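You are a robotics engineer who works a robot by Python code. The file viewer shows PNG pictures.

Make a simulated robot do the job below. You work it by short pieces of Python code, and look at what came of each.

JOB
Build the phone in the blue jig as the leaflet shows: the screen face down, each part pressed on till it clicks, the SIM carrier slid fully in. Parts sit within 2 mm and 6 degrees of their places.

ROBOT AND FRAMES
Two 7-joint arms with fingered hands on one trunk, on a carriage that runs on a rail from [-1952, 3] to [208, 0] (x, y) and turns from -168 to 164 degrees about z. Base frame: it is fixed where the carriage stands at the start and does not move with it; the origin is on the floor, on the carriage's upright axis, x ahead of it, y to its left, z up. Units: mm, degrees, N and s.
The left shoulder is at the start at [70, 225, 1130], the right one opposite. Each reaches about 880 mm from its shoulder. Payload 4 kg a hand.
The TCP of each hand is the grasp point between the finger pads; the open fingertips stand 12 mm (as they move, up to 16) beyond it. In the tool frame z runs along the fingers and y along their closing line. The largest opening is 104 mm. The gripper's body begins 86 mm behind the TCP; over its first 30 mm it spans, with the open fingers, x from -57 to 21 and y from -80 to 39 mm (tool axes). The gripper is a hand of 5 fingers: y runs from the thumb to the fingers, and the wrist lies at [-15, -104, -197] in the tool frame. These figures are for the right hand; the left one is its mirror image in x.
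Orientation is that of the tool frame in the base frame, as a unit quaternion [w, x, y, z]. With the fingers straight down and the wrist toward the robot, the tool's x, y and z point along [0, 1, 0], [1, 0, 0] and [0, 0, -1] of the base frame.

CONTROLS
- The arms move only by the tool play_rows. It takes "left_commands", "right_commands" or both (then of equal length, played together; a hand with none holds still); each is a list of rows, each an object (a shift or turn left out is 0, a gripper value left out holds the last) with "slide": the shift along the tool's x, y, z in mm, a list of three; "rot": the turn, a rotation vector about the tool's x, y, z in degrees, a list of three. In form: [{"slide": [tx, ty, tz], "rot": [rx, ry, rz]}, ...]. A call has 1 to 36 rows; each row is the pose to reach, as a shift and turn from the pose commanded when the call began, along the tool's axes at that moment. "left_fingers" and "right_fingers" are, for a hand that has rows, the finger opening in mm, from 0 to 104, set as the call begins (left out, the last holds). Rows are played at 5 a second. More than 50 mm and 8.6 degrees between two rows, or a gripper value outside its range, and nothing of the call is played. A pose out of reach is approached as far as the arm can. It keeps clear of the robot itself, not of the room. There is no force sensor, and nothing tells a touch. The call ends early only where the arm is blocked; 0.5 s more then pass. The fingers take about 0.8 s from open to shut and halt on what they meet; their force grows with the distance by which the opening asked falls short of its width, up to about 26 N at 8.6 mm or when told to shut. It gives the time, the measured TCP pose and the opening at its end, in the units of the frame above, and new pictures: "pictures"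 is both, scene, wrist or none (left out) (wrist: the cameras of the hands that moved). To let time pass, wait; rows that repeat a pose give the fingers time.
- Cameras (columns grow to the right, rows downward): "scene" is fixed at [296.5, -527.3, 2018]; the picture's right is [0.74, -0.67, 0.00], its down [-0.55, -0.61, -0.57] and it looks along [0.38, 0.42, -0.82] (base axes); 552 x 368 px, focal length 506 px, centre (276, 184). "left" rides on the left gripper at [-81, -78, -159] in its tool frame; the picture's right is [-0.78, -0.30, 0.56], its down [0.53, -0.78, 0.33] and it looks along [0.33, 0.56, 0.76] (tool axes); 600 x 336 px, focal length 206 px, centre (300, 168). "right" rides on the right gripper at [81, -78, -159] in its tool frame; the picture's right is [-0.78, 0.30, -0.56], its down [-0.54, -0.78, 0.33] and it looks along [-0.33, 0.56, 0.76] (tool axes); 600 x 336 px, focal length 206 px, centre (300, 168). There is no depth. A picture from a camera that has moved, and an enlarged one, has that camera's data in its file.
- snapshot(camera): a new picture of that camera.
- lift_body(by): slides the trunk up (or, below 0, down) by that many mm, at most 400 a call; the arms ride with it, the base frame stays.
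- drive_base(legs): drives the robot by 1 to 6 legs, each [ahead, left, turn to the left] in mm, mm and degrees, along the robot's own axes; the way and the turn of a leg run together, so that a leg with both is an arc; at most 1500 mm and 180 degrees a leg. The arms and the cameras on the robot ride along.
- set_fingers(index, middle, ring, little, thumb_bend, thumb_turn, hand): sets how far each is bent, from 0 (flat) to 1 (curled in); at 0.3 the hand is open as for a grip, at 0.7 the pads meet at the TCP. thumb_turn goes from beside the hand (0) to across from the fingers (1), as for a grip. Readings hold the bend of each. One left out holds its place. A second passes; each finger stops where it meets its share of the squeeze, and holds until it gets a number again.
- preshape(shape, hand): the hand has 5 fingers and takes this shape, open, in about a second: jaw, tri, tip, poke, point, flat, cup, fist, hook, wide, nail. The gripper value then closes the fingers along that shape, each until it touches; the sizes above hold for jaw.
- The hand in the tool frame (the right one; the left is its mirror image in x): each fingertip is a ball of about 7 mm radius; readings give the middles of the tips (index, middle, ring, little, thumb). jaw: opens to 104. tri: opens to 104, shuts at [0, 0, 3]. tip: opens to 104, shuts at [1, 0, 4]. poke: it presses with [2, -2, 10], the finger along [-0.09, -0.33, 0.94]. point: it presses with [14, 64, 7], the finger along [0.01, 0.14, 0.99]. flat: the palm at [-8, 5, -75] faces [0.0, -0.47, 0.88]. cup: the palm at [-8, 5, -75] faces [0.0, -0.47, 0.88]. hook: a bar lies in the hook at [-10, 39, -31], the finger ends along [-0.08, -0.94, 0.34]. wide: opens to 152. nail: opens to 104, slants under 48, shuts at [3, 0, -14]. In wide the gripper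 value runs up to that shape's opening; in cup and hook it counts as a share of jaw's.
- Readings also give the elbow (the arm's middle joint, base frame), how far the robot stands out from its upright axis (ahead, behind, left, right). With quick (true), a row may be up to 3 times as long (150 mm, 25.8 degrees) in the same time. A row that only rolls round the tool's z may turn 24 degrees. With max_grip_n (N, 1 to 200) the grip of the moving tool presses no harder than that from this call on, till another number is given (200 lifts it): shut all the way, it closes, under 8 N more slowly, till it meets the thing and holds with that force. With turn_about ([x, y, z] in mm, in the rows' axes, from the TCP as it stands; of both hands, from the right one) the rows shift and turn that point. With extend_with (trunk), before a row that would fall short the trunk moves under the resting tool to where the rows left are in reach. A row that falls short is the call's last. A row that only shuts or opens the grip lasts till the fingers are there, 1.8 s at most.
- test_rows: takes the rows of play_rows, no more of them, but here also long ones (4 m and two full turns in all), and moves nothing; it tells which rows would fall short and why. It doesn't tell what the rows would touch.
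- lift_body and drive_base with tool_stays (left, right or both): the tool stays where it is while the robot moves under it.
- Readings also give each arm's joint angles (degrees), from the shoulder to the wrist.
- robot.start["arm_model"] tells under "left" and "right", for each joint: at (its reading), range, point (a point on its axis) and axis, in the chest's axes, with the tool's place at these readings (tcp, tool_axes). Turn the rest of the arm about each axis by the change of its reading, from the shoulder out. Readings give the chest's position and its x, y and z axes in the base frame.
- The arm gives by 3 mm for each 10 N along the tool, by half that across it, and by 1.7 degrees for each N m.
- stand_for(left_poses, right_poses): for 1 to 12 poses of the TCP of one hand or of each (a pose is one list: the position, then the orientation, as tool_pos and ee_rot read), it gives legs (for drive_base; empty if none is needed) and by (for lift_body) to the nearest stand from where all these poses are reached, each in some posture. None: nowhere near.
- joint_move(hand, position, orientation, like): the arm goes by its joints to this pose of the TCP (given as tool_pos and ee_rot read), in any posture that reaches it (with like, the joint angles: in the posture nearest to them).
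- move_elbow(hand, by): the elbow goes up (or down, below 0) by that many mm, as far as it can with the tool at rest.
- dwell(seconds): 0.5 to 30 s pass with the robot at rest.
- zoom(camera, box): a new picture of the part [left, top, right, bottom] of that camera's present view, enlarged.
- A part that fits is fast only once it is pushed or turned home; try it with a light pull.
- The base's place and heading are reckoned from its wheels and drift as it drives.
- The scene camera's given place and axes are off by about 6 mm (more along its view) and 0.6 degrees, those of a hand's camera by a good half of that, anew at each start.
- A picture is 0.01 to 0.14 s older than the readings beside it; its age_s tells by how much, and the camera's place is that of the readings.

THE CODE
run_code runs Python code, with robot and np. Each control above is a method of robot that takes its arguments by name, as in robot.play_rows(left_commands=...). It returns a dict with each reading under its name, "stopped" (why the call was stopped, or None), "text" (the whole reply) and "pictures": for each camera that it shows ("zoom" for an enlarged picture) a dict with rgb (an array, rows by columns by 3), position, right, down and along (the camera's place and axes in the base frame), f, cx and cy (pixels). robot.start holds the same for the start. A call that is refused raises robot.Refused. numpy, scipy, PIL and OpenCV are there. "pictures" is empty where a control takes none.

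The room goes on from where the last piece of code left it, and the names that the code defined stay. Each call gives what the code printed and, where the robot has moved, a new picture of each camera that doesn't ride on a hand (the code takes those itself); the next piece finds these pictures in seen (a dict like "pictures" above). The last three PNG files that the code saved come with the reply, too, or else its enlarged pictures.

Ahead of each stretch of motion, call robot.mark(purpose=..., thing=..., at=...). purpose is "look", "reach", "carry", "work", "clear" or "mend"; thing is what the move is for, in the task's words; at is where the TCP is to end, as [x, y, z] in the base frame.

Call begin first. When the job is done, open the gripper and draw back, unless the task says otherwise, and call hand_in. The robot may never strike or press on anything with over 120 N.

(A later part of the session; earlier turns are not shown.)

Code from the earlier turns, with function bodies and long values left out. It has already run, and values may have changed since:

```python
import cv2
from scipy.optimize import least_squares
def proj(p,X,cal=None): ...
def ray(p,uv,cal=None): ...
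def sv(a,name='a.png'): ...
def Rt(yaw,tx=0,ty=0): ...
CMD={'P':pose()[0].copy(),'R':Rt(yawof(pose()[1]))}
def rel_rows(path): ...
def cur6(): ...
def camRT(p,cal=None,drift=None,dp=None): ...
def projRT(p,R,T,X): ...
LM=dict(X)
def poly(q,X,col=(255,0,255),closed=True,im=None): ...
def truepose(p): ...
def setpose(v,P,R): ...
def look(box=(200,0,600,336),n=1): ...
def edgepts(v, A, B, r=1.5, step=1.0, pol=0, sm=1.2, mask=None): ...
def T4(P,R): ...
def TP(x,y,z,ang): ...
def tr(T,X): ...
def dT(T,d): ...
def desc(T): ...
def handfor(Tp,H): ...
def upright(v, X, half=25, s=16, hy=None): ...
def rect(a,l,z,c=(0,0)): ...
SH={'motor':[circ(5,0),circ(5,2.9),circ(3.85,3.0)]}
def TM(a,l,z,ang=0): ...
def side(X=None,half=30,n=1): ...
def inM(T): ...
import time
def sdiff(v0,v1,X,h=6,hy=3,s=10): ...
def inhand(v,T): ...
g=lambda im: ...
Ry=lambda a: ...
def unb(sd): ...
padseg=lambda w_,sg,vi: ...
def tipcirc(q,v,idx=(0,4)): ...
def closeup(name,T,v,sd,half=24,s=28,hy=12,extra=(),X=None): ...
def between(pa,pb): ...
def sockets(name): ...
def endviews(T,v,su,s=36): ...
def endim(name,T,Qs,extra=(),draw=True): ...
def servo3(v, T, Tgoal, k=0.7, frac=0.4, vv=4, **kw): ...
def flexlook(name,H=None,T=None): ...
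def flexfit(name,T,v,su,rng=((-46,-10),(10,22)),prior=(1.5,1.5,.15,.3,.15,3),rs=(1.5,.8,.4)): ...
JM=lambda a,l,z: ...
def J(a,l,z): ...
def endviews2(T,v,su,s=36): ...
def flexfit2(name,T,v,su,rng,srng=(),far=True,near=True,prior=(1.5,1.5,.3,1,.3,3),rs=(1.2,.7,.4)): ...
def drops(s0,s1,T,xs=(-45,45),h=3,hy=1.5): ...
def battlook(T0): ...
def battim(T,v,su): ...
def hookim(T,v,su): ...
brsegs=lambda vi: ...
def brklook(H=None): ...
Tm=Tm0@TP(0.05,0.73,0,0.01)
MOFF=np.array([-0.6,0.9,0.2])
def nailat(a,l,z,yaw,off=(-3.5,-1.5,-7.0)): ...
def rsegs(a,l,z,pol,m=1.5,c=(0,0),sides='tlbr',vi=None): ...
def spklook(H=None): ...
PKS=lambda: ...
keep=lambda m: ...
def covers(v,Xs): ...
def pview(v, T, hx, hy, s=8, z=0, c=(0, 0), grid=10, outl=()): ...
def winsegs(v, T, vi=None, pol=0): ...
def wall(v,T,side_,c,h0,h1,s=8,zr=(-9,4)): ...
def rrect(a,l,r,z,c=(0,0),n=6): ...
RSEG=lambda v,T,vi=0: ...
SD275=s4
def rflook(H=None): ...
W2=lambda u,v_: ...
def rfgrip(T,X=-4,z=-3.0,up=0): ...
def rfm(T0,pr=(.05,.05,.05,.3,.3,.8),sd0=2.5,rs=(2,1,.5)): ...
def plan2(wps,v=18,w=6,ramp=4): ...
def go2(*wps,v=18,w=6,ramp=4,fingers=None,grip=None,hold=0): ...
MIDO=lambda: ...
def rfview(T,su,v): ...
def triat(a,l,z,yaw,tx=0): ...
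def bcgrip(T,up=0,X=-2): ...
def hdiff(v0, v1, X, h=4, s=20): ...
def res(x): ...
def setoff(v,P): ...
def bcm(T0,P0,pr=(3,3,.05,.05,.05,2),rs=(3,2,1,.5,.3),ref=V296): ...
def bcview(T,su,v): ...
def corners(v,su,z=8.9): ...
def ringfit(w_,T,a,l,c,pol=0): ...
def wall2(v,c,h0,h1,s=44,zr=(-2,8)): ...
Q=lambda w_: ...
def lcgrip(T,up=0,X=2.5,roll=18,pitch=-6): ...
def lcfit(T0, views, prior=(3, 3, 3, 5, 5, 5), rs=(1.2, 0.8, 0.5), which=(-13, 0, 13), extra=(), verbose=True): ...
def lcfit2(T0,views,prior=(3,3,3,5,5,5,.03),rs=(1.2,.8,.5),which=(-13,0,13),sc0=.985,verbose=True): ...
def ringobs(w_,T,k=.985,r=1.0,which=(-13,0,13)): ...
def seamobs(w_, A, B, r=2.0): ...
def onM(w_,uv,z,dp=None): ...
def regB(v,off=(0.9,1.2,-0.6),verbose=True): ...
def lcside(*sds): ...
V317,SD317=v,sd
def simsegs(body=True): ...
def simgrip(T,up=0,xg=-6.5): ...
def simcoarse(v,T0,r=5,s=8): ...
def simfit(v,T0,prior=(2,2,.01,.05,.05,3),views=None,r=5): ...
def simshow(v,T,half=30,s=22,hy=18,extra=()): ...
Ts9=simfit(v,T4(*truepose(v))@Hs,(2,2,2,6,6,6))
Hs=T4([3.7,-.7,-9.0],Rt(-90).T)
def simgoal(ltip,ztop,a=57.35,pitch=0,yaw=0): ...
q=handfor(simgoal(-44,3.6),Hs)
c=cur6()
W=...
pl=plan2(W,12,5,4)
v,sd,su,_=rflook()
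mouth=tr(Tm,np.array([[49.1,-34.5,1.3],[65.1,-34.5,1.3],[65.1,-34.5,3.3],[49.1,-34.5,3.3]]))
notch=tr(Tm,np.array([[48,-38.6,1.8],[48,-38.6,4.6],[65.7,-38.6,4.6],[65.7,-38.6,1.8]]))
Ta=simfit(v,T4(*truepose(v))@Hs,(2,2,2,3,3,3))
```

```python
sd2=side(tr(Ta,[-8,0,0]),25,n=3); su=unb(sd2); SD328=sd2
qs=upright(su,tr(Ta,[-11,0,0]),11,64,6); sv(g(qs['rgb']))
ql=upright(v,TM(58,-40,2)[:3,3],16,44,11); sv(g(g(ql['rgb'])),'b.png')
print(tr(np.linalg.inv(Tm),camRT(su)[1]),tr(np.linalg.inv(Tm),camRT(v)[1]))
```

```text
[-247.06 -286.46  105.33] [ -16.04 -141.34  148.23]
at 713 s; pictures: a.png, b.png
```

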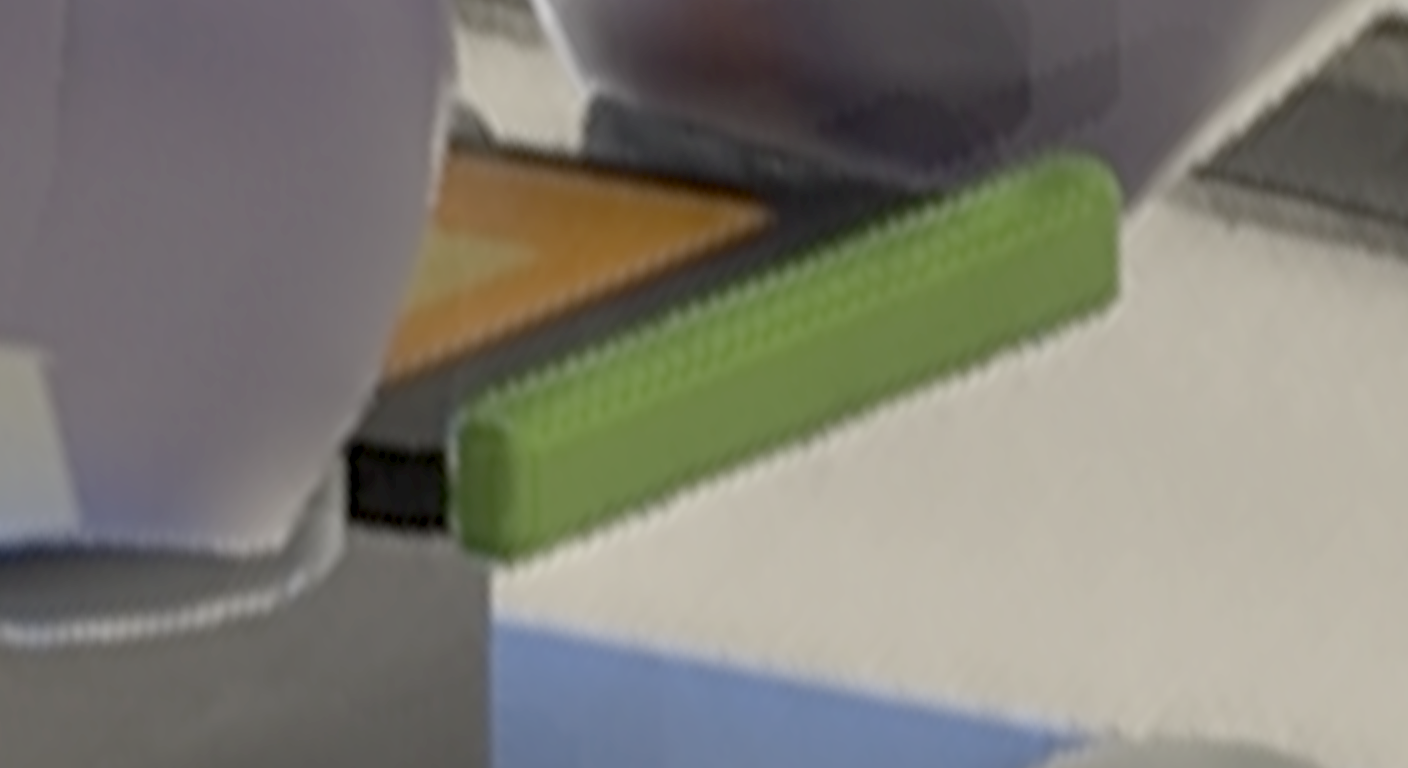

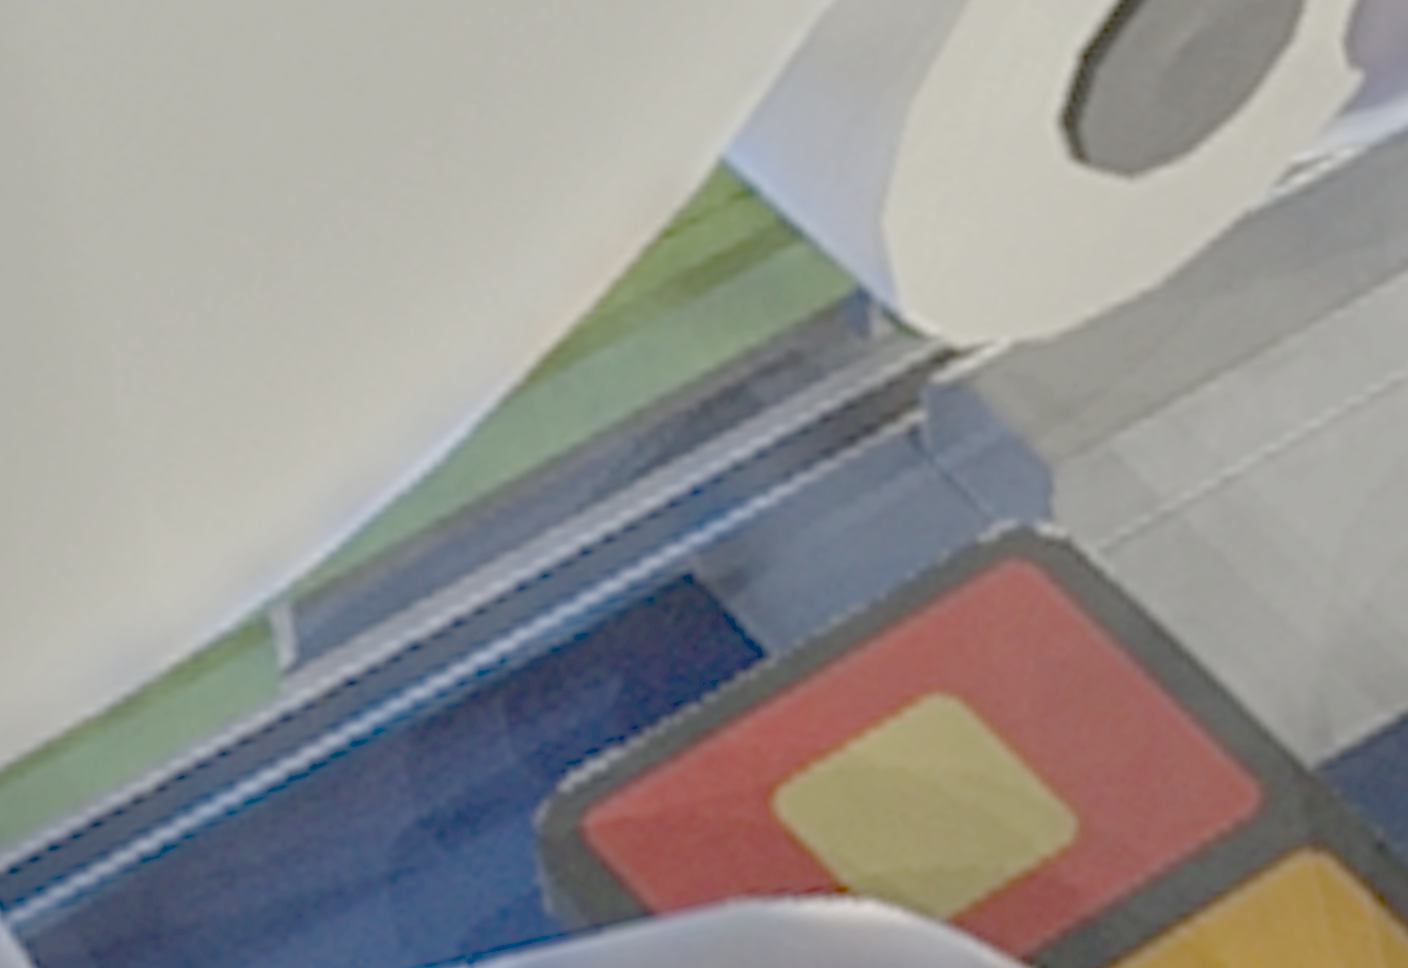

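```python
def pM_(w_,uv,l=None,z=None):
    T,d=ray(w_,uv); Mi=np.linalg.inv(Tm); T=tr(Mi,T); d=Mi[:3,:3]@d
    return T+d*((l-T[1])/d[1] if l is not None else (z-T[2])/d[2])
for nm,p,kw in [('notch near',(296,665),dict(z=0)),('notch far',(872,338),dict(z=0)),('skirt near bottom',(277,692),dict(l=-38.6)),('skirt near top',(272,606),dict(l=-38.6)),('notch top',(570,452),dict(l=-38.6)),('blk top in',(965,385),dict(z=.5)),('blk top out',(1040,455),dict(z=.5))]: print(nm,pM_(ql,p,**kw).round(2))
qa=upright(unb(SD317),TM(57,-38,2)[:3,3],14,50,7); qb=upright(unb(SD275),TM(57,-38,2)[:3,3],14,50,7)
sv(np.vstack([g(g(qa['rgb'])),g(qb['rgb'])]))
print(sdiff(SD317,SD328,TM(-60,-38.6,4)[:3,3],6,4),sdiff(SD317,SD328,TM(-82,-35,4)[:3,3],6,4),sdiff(SD317,SD328,TM(70,-44,-16)[:3,3],6,4))
```

```text
notch near [ 48.37 -37.57   0.  ]
notch far [ 64.84 -37.31   0.  ]
skirt near bottom [ 47.19 -38.6    0.91]
skirt near top [ 47.19 -38.6    3.92]
notch top [ 55.29 -38.6    3.63]
blk top in [ 65.44 -40.09   0.5 ]
blk top out [ 65.54 -42.82   0.5 ]
[-0.03 -0.11  0.93] [-0.09 -0.07  0.97] [0.1  0.67 0.9 ]
at 713 s; pictures: a.png
```

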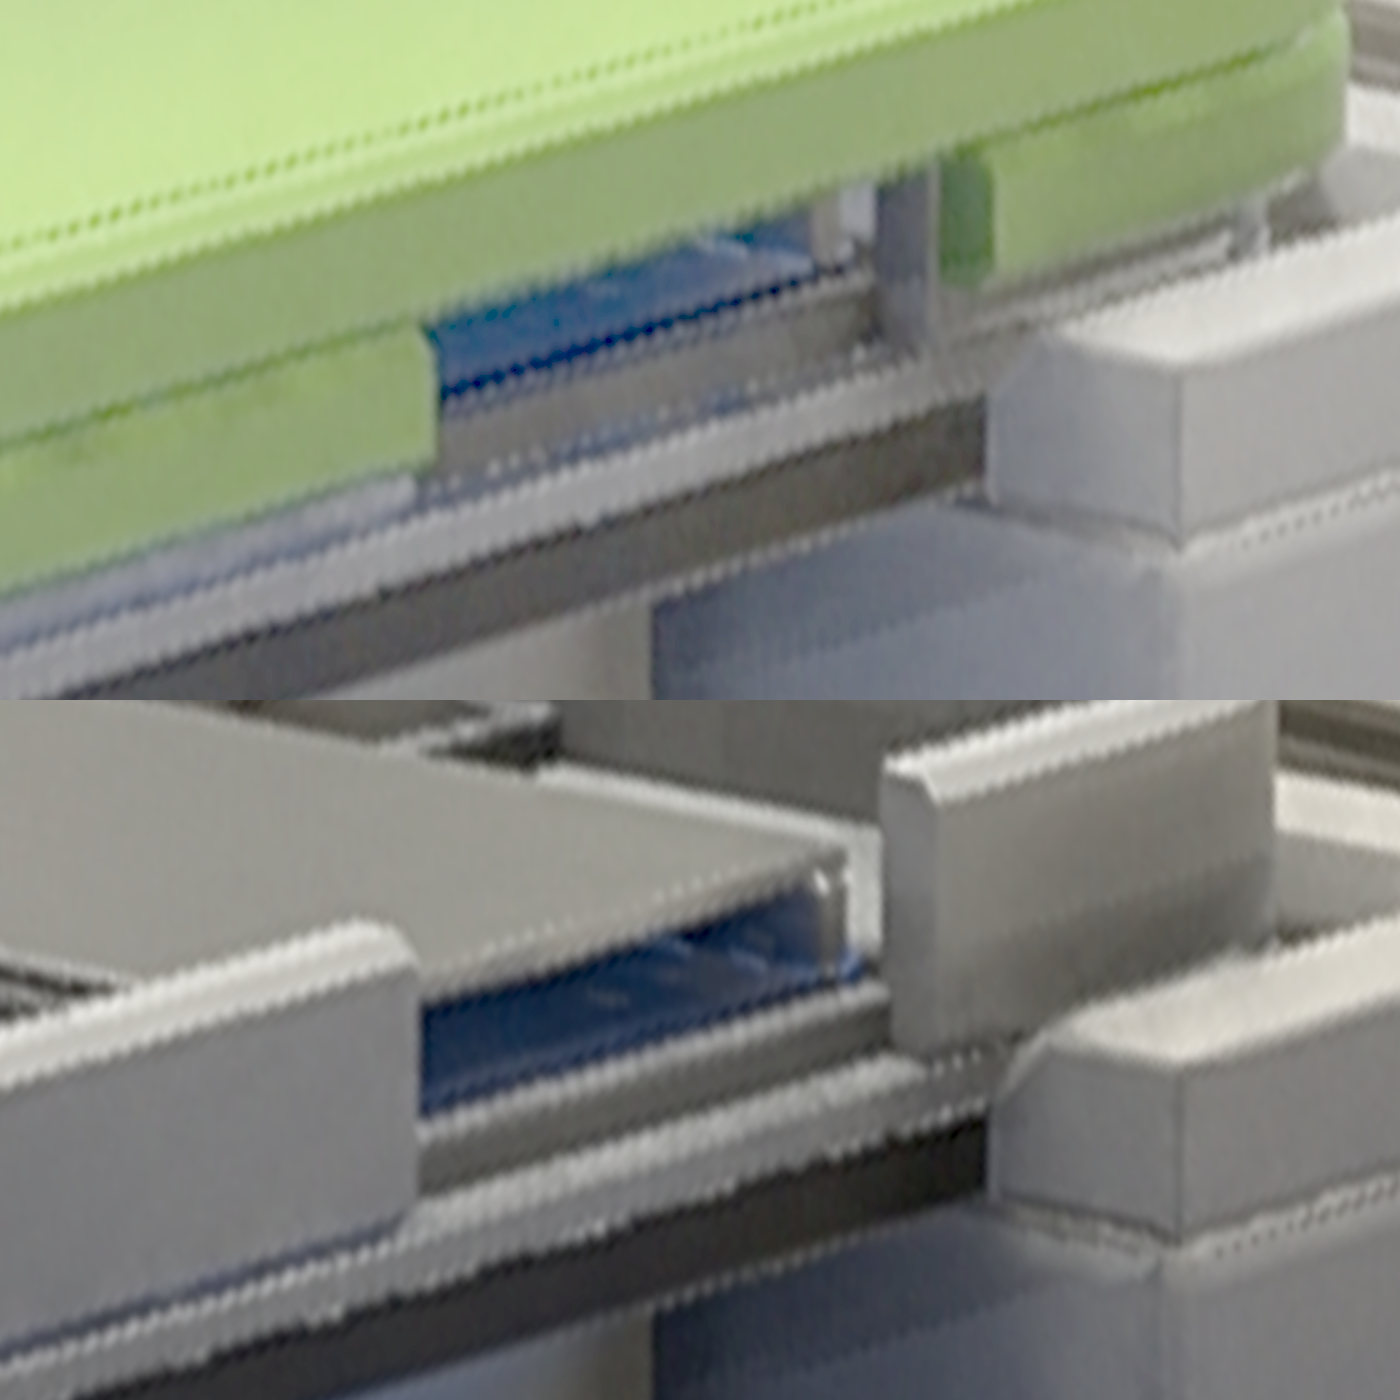

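```python
print(SD317['dp'],SD328['dp'])
FE=[TM(-82,-35,4)[:3,3],TM(-66,-42,-2)[:3,3],TM(-86,30,-2)[:3,3],LM['sNR'],LM['sFR'],LM['sNL'],TM(-55,0,7.85)[:3,3]]
qq=upright(unb(SD317),TM(57,-45,-8)[:3,3],32,21,14); 
def reg317(s_,feats,verbose=True):
    s_['dp']=SD317['dp'].copy(); ob=[]
    for Xc in feats:
        a=upright(SD317,Xc,4,12,2.5)['rgb']; qb=upright(s_,Xc,6,12,4.5); m=cv2.matchTemplate(cv2.GaussianBlur(qb['rgb'],(0,0),1.5),cv2.GaussianBlur(a,(0,0),1.5),cv2.TM_CCOEFF_NORMED); i,j=np.unravel_index(np.argmax(m),m.shape)
        if m[i,j]<.9 or i in(0,m.shape[0]-1) or j in(0,m.shape[1]-1): continue
        di=.5*(m[i-1,j]-m[i+1,j])/(m[i-1,j]-2*m[i,j]+m[i+1,j]); dj=.5*(m[i,j-1]-m[i,j+1])/(m[i,j-1]-2*m[i,j]+m[i,j+1])
        T_,d_=ray(qb,(qb['cx']-.5+j+dj-24,qb['cy']-.5+i+di-24)); ob.append((Xc,proj(s_,T_+d_*400),(j+dj-24)/12,(i+di-24)/12))
    Xs=np.array([o[0] for o in ob]); U=np.array([o[1] for o in ob]); d0=s_['dp'].copy()
    s=least_squares(lambda d:np.r_[((projRT(s_,*camRT(s_,dp=d),Xs)-U)/.25).ravel(),(d-d0)/[.4,.4,.4,.06,.06,.06]],d0,loss='cauchy'); s_['dp']=s.x
    if verbose: print('reg317',[(round(o[2],2),round(o[3],2)) for o in ob],'res',np.abs(s.fun[:-6]).max().round(1))
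sv(np.vstack([g(qq['rgb']),g(upright(unb(SD328),TM(57,-45,-8)[:3,3],32,21,14)['rgb'])]))
print([inM(TP(*LM[k],0))[:3] for k in ('sNR','sFR','sNL')])
```

```text
[-1.32  1.17 -0.49 -0.06 -0.13 -0.16] [-0.59  0.99 -0.78 -0.05 -0.22 -0.01]
[array([-92.74, -52.01, -17.09]), array([ 93.05, -52.19, -16.75]), array([-92.45,  52.74, -17.12])]
at 713 s; pictures: a.png
```

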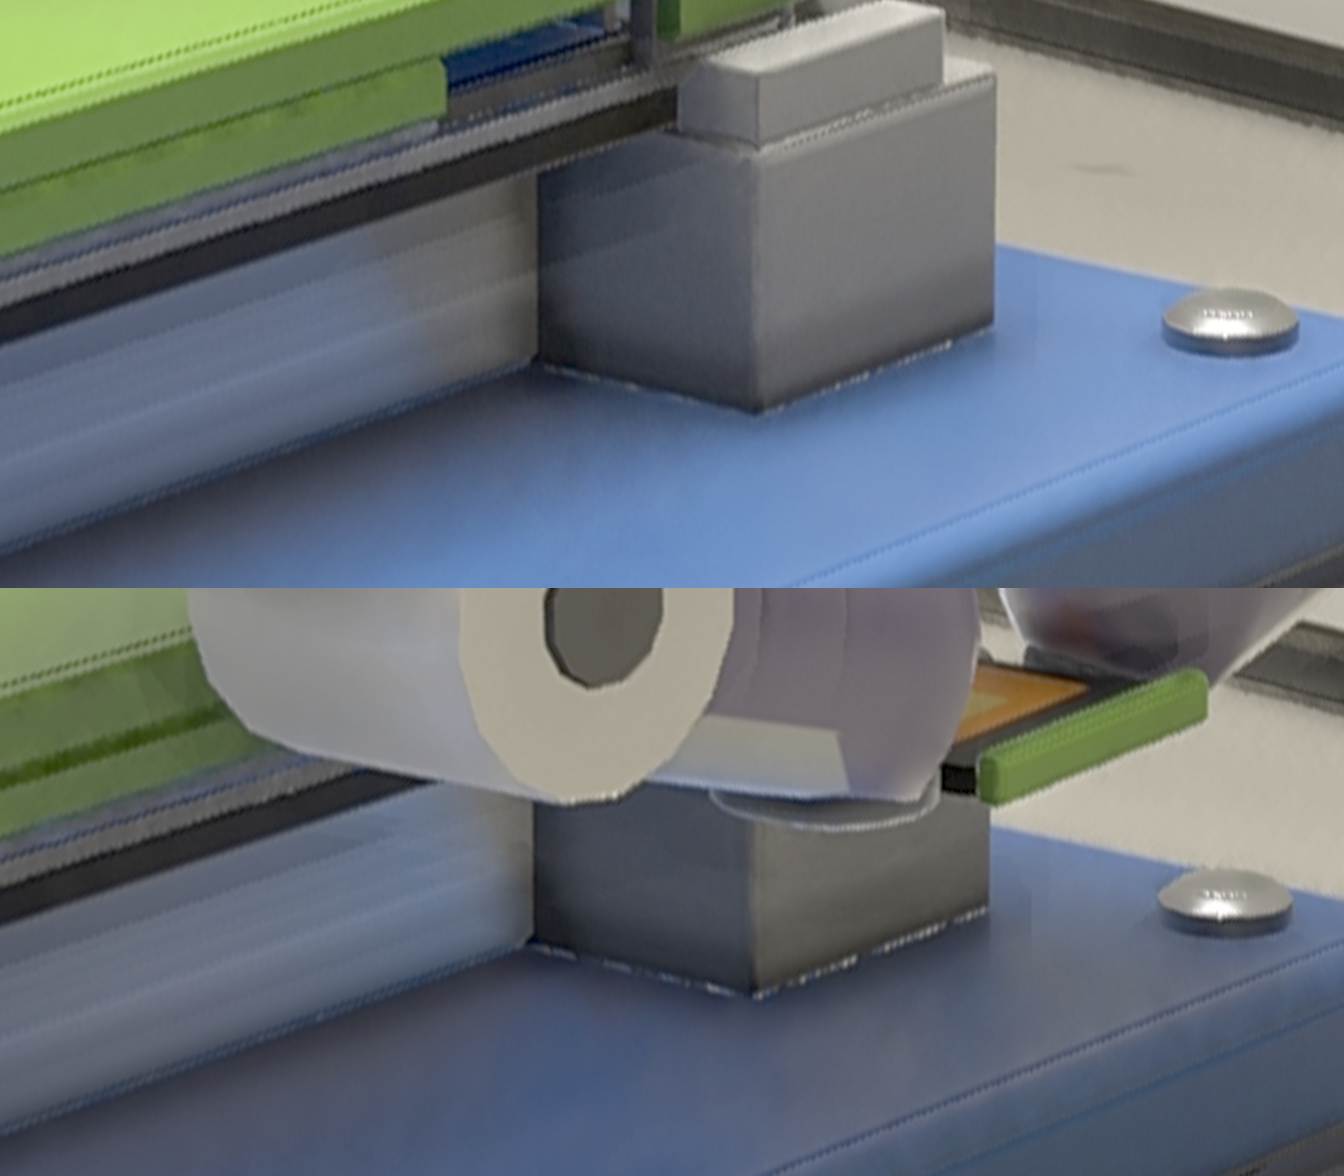

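```python
FE=[TM(-82,-35,4)[:3,3],TM(-66,-42,-2)[:3,3],LM['sNR'],LM['sFR'],LM['sNL']]+[tr(Tm,pM_(qq,p,z=-17.5)) for p in ((536,360),(757,410),(992,330))]
reg317(SD328,FE); su=unb(SD328); print(SD328['dp']-SD317['dp'])
F0=pM_(qa,(413,510),z=0.0); F1=pM_(qa,(930,352),z=0.0); F2=pM_(qa,(435,466),l=-38.6); print(F0,F1,F2)
print('cage far wall',pM_(qa,(812,262),l=-34.5),'ledge top',pM_(qa,(640,335),l=-34.7),pM_(qa,(640,352),l=-35.8),'ledge foot',pM_(qa,(640,415),z=0),'pcb',pM_(qa,(640,318),l=-34.5))
print('275: floor',pM_(qb,(640,1035-700),l=-34.5),'ceil',pM_(qb,(640,945-700),l=-34.5),'F0',pM_(qb,(415,1212-700),z=0),'F1',pM_(qb,(938,1045-700),z=0),'cage',pM_(qb,(818,972-700),l=-34.5))
def sidesegs():
    return [(np.array([-8.3,6.0,0]),np.array([-8.3,-5.2,0]),0,1),(np.array([-7.5,-6.2,0]),np.array([-1.5,-6.2,0]),0,1),(np.array([-6.45,2,0]),np.array([-6.45,-2,0]),0,1),(np.array([-6,-2.55,0]),np.array([-3.5,-2.55,0]),0,1)]
qs=upright(su,tr(Ta,[-11,0,0]),11,64,6); qs['rgb']=g(qs['rgb']); sv(qs['rgb'])
```

```text
reg317 [(np.float64(-0.06), np.float64(0.0)), (np.float64(-0.0), np.float64(0.12)), (np.float64(-0.15), np.float64(0.02)), (np.float64(0.05), np.float64(-0.0)), (np.float64(0.17), np.float64(0.07)), (np.float64(0.03), np.float64(1.41))] res 23.8
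[ 0.52 -0.11 -0.05 -0.   -0.01  0.09]
[ 49.63 -36.69   0.  ] [ 65.7  -36.97   0.  ] [ 48.03 -38.6    1.56]
cage far wall [ 64.93 -34.5    1.64] ledge top [ 59.15 -34.7    1.31] [ 57.81 -35.8    1.42] ledge foot [ 58.11 -35.55   0.  ] pcb [ 59.39 -34.5    1.59]
275: floor [ 59.39 -34.5    1.23] ceil [ 59.39 -34.5    3.11] F0 [ 49.53 -36.83   0.  ] F1 [ 66.25 -36.74   0.  ] cage [ 65.12 -34.5    1.4 ]
at 713 s; pictures: a.png
```

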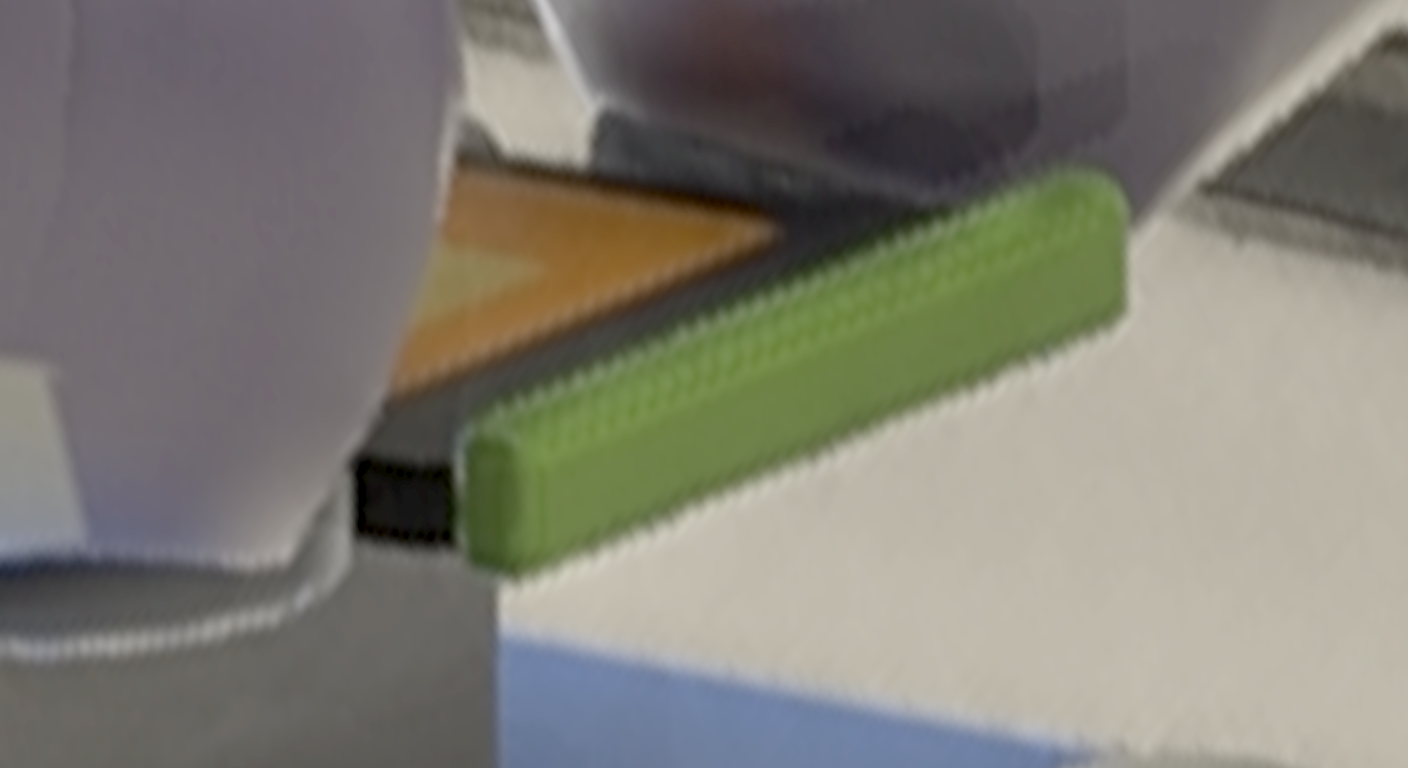

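```python
NF=np.array([[49.6,-36.8,0],[65.85,-36.85,0],[48.03,-38.6,1.6]])
def capsegs():
    A=np.array
    return [(A([-13.35,7.3,-1.65]),A([-13.35,-7.3,-1.65]),0,1)]
def simjoint(v,su,T0,lpts,spts=(),rs=(.6,.4),segsL=None,segsS=None,rp=.15):
    # lpts: (world point, left pixel); spts: (tray point, side pixel)
    dp0=v['dp'].copy(); x=np.zeros(12); rob=lambda z:np.sign(z)*np.sqrt(2*np.log1p(z*z/2)); H0=inhand(v,T0); DL=[]
    for A,B,pol,vi in (segsL or simsegs()):
        t,U,N,k=edgepts(v,tr(T0,A),tr(T0,B),.45,pol=pol)
        if len(t)>1: DL.append((A+np.outer(t,B-A),U,N,1/np.sqrt(max(len(t),4)/4)))
    kl=v['f']/np.linalg.norm(T0[:3,3]-camRT(v)[1]); ks=su['f']/np.linalg.norm(T0[:3,3]-camRT(su)[1]); RTs=camRT(su); DS=[]
    for it in range(len(rs)+1):
        if it>0:
            T=dT(T0,x[:6]); DS=[]
            for A,B,pol,vi in (segsS if segsS is not None else sidesegs()):
                t,U,N,k=edgepts(su,tr(T,A),tr(T,B),rs[it-1]*3,step=.5,pol=pol)
                if len(t)>1: DS.append((A+np.outer(t,B-A),U,N,1/np.sqrt(max(len(t),4)/4)))
        def f(x):
            T=dT(T0,x[:6]); RT=camRT(v,dp=dp0+x[6:])
            o=[rob(((projRT(v,*RT,tr(T,X))-U)*N).sum(1)/kl/.07)*w for X,U,N,w in DL]
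            o+=[rob(((projRT(su,*RTs,tr(T,X))-U)*N).sum(1)/ks/.07)*w for X,U,N,w in DS]
            o+=[(projRT(v,*RT,X)-uv)/kl/.08 for X,uv in lpts]
            o+=[(projRT(su,*RTs,tr(T,X))-uv)/ks/.1 for X,uv in spts]
            return np.r_[np.concatenate(o),x/np.array([3,3,3,4,4,4,2,2,2,rp,rp,rp*1.5])]
        s=least_squares(f,x); x=s.x
    v['dp']=dp0+x[6:]; T=dT(T0,x[:6]); n=2*(len(lpts)+len(spts))
    print('joint',len(DL),len(DS),'rms %.2f'%np.sqrt(np.mean(s.fun[:-12]**2)),'pts res',s.fun[-12-n:-12].round(1),'sd',np.sqrt(np.diag(np.linalg.inv(s.jac.T@s.jac)))[:6].round(2),'dp',v['dp'])
    return T
def tipinfo(T):
    Mi=np.linalg.inv(Tm)@T; print('M',desc(Mi),'tip',tr(Mi,[12,0,0]),'tip corners z',tr(Mi,[12,7.5,0])[2].round(2),tr(Mi,[12,-7.5,0])[2].round(2),'grip',tr(Mi,[-6,0,0]))
def back(q,w_,p): T_,d_=ray(q,p); return proj(w_,T_+d_*200)
LP=[(tr(Tm,NF[i]),back(ql,v,p)) for i,p in enumerate([(296,665),(872,338),(277,692)])]
SP=[(np.array([-8.07,-5.97,0]),back(qs,su,(785,232)))]
Tb=simjoint(v,su,Ta,LP,SP); tipinfo(Tb); print(desc(inhand(v,Tb)),truepose(v)[0]-CMD['P'])
q2=upright(su,tr(Tb,[-9,0,0]),11,64,6); q2['rgb']=g(q2['rgb'])
for o in SH['sim']+[rrect(24,15,2,-1.4),rect(1.4,16.8,-1.7)+[-12.7,0,0]]: poly(q2,tr(Tb,o),(0,255,255))
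sv(np.vstack([q2['rgb'],simshow(v,Tb,22,32,14,[mouth,notch])]))
```

```text
joint 13 3 rms 0.69 pts res [-2.2  0.1  1.   0.7  0.8 -0.3  0.2  0.8] sd [0.1  0.09 0.06 0.25 0.31 0.29] dp [ 1.07  1.81 -0.65  0.01  0.09 -0.04]
M [ 56.91 -57.15   3.26  90.59   0.49  -0.99] tip [ 56.79 -45.15   3.15] tip corners z 3.02 3.28 grip [ 56.97 -63.15   3.31]
[  2.86  -1.22  -9.36  -0.55  -0.67 179.02] [-0.48  0.64 -0.51]
at 713 s; pictures: a.png
```

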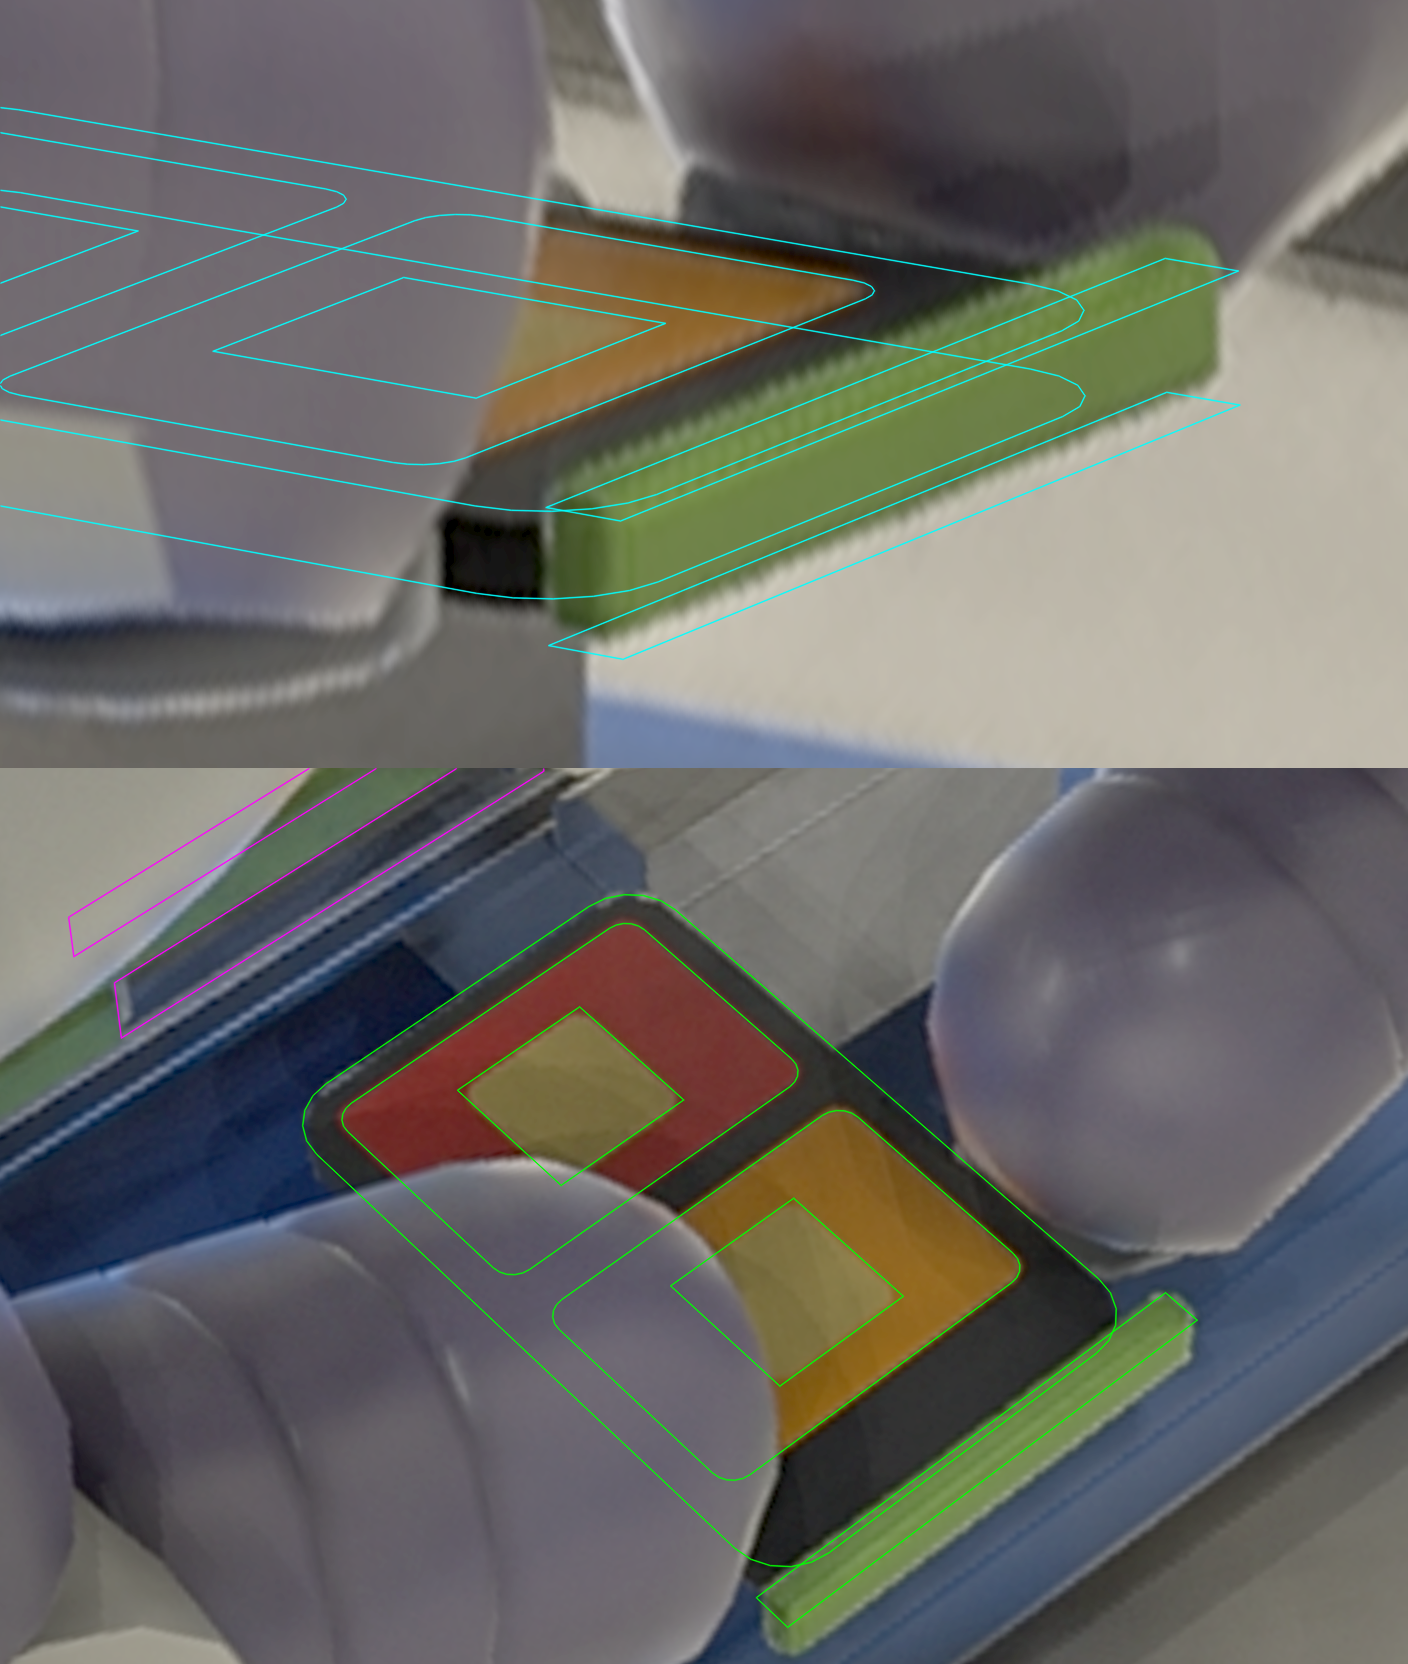

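```python
robot.mark(purpose='work',thing='SIM carrier',at=(TM(57.3,-46,2)[:3,3]-[0,0,7]).tolist())
Hs=inhand(v,Tb)
servo3(v,Tb,simgoal(-39.2,3.25,57.35,pitch=.3),k=.3,vv=1.5)
def simlook(vprev,Hs,n=2):
    time.sleep(1); sd=side(tr(Tm,[57,-55,2]),25,n=n); reg317(sd,FE[:7],False); v=look((250,120,420,336),n=n); setpose(v,*v['raw'])
    v['dp']=vprev['dp'].copy(); return v,sd,unb(sd)
vp=v; v,sd,su=simlook(vp,Hs); V329,SD329=v,sd
ql=upright(v,TM(58,-40,2)[:3,3],16,44,11); sv(g(g(ql['rgb'])),'b.png')
Tc=simfit(v,T4(*truepose(v))@Hs,(1,1,.2,.5,.5,1),r=2); tipinfo(Tc)
qs=upright(su,tr(Tc,[-11,0,0]),11,64,6); sv(g(qs['rgb']))
```

```text
t 714.1 at [ 952.7 -272.4  843.3] err [ 0.23  0.12 -0.22] rot err [-0.28 -0.24  0.23] w 10.4
side reg 5 [ 0.01 -0.16 -0.65 -0.02  0.01  0.03]
fitpart [] edges 13 rms 0.35 sd [0.08 0.12 0.19 0.29 0.43 0.29]
M [ 58.44 -49.84   2.45  90.12   0.69   0.  ] tip [ 58.42 -37.84   2.31] tip corners z 2.31 2.31 grip [ 58.46 -55.84   2.52]
at 714 s; pictures: scene, b.png, a.png
```

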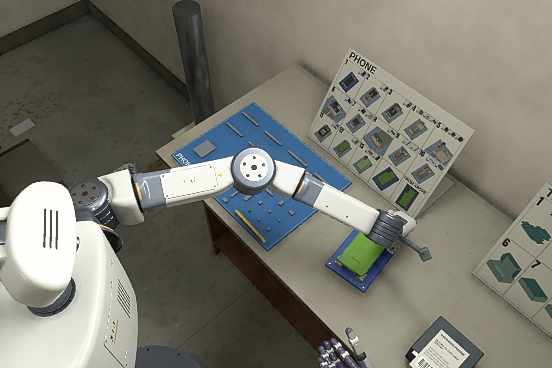

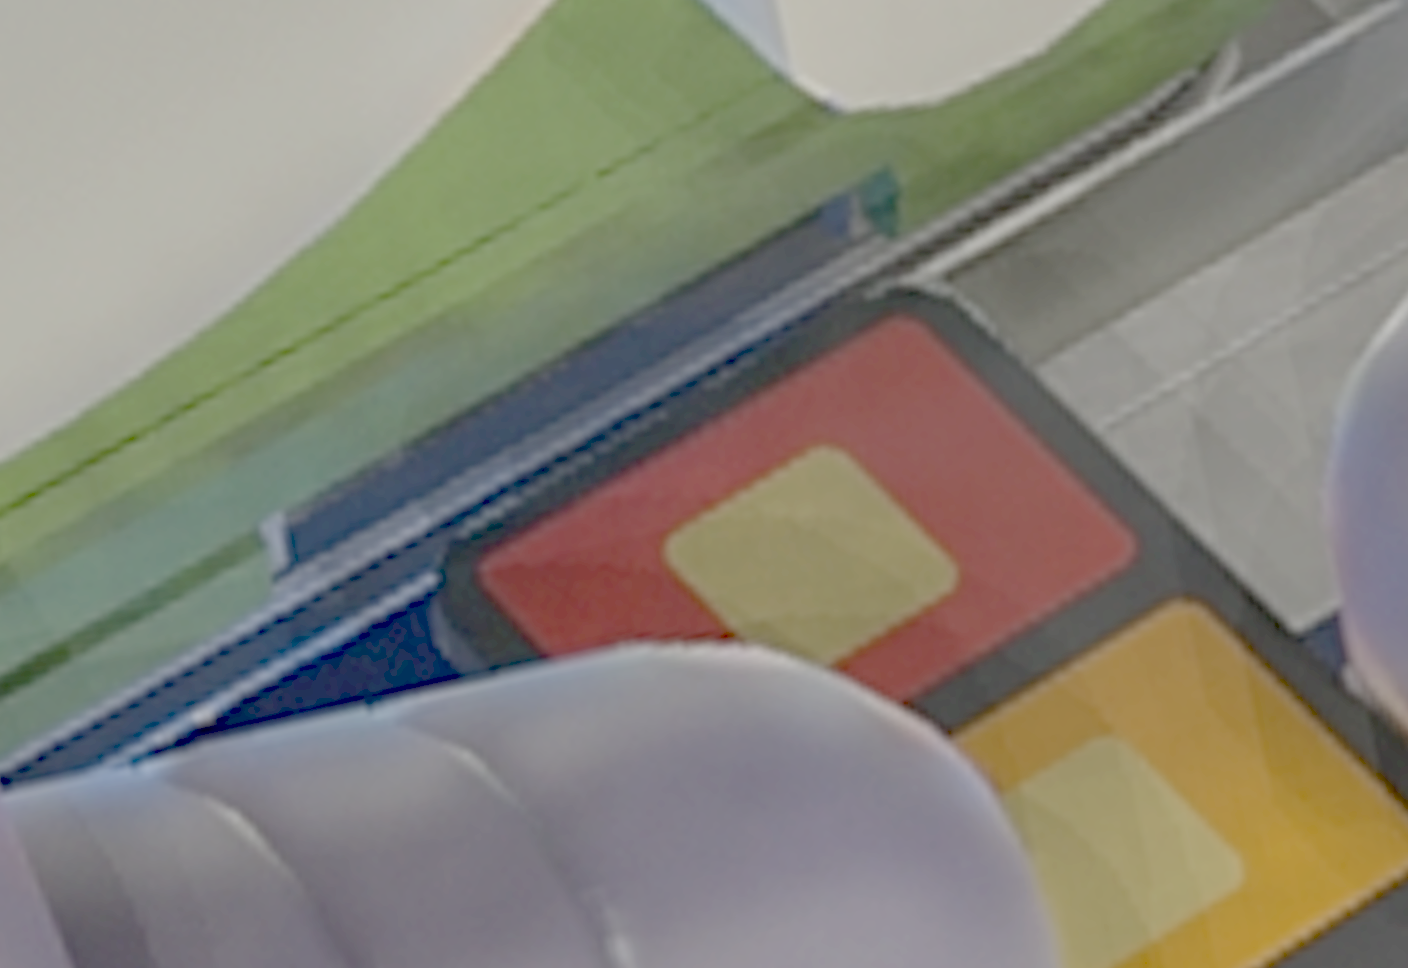

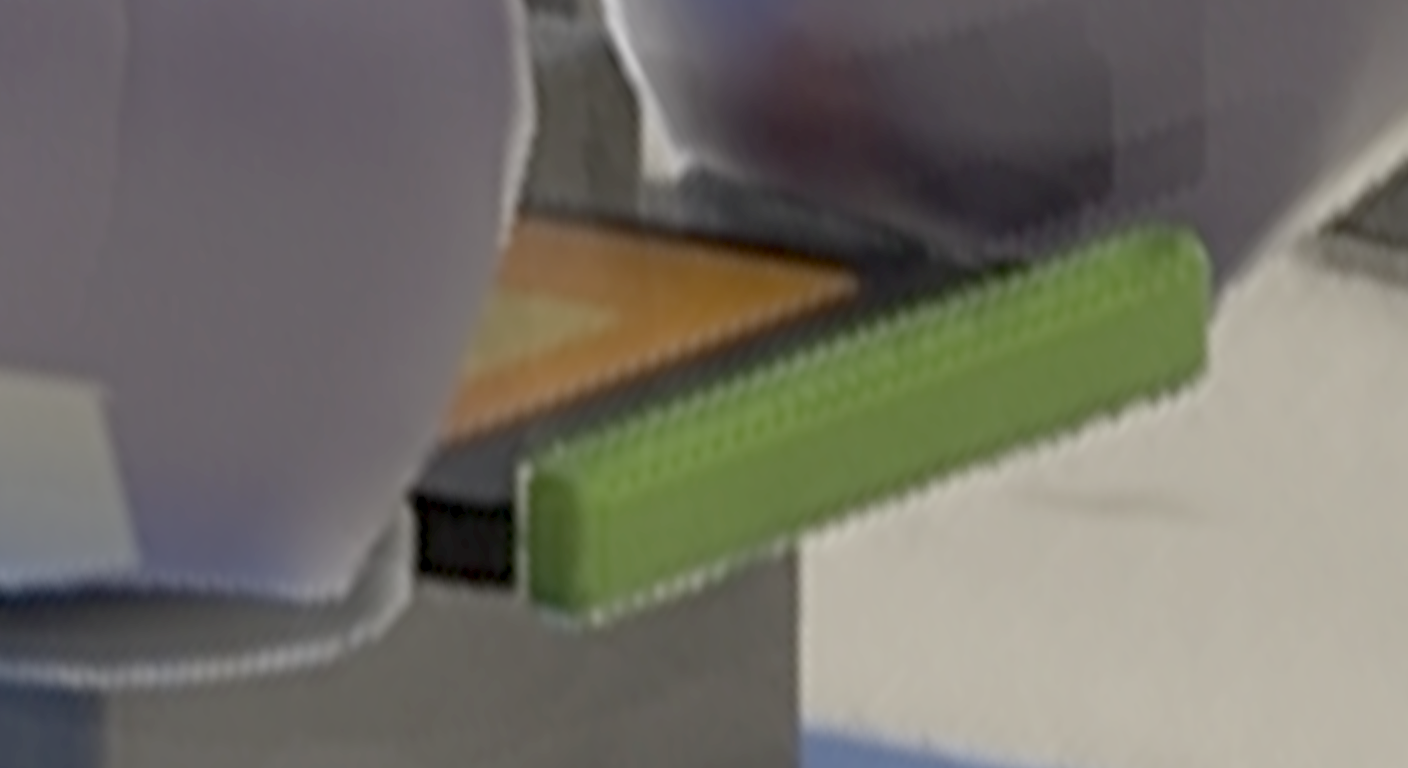

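```python
NF=np.array([[49.6,-36.8,0],[65.85,-36.85,0],[48.03,-38.6,1.6],[65.7,-38.6,1.7]])
LP=[(tr(Tm,NF[i]),back(ql,v,p)) for i,p in enumerate([(294,563),(853,240),(274,584),(899,236)])]
SP=[(np.array([-8.07,-5.97,0]),back(qs,su,(866,284)))]
Tc=simjoint(v,su,Tc,LP,SP); tipinfo(Tc); print(desc(inhand(v,Tc)),truepose(v)[0]-CMD['P'])
def simpics(v,su,T):
    q2=upright(su,tr(T,[-9,0,0]),11,64,5); q2['rgb']=g(q2['rgb'])
    for o in SH['sim'][1:2]+[rrect(24,15,2,-1.55),rect(1.4,16.8,-1.5)+[-12.7,0,0]]: poly(q2,tr(T,o),(0,255,255))
    q3=upright(v,TM(58,-41,2)[:3,3],16,44,10); q3['rgb']=g(g(q3['rgb']))
    for o in SH['sim']: poly(q3,tr(T,o),(0,255,255))
    for X in NF: cv2.circle(q3['rgb'],tuple(int(round(x)) for x in proj(q3,tr(Tm,X))),4,(255,0,255),1)
    return np.vstack([q2['rgb'],q3['rgb']])
sv(simpics(v,su,Tc))
```

```text
joint 13 3 rms 0.68 pts res [-2.2  0.7 -1.5 -1.4  3.6  0.2  0.1  0.3  0.2  0.1] sd [0.07 0.07 0.05 0.24 0.29 0.28] dp [ 0.86 -0.35 -0.44  0.01  0.01  0.08]
M [ 57.84 -52.01   2.78  90.13   0.93  -0.06] tip [ 57.81 -40.01   2.59] tip corners z 2.58 2.6 grip [ 57.85 -58.01   2.88]
[  2.79  -1.29  -9.47  -0.4   -0.9  178.9 ] [ 0.15 -0.   -0.92]
at 714 s; pictures: a.png
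```

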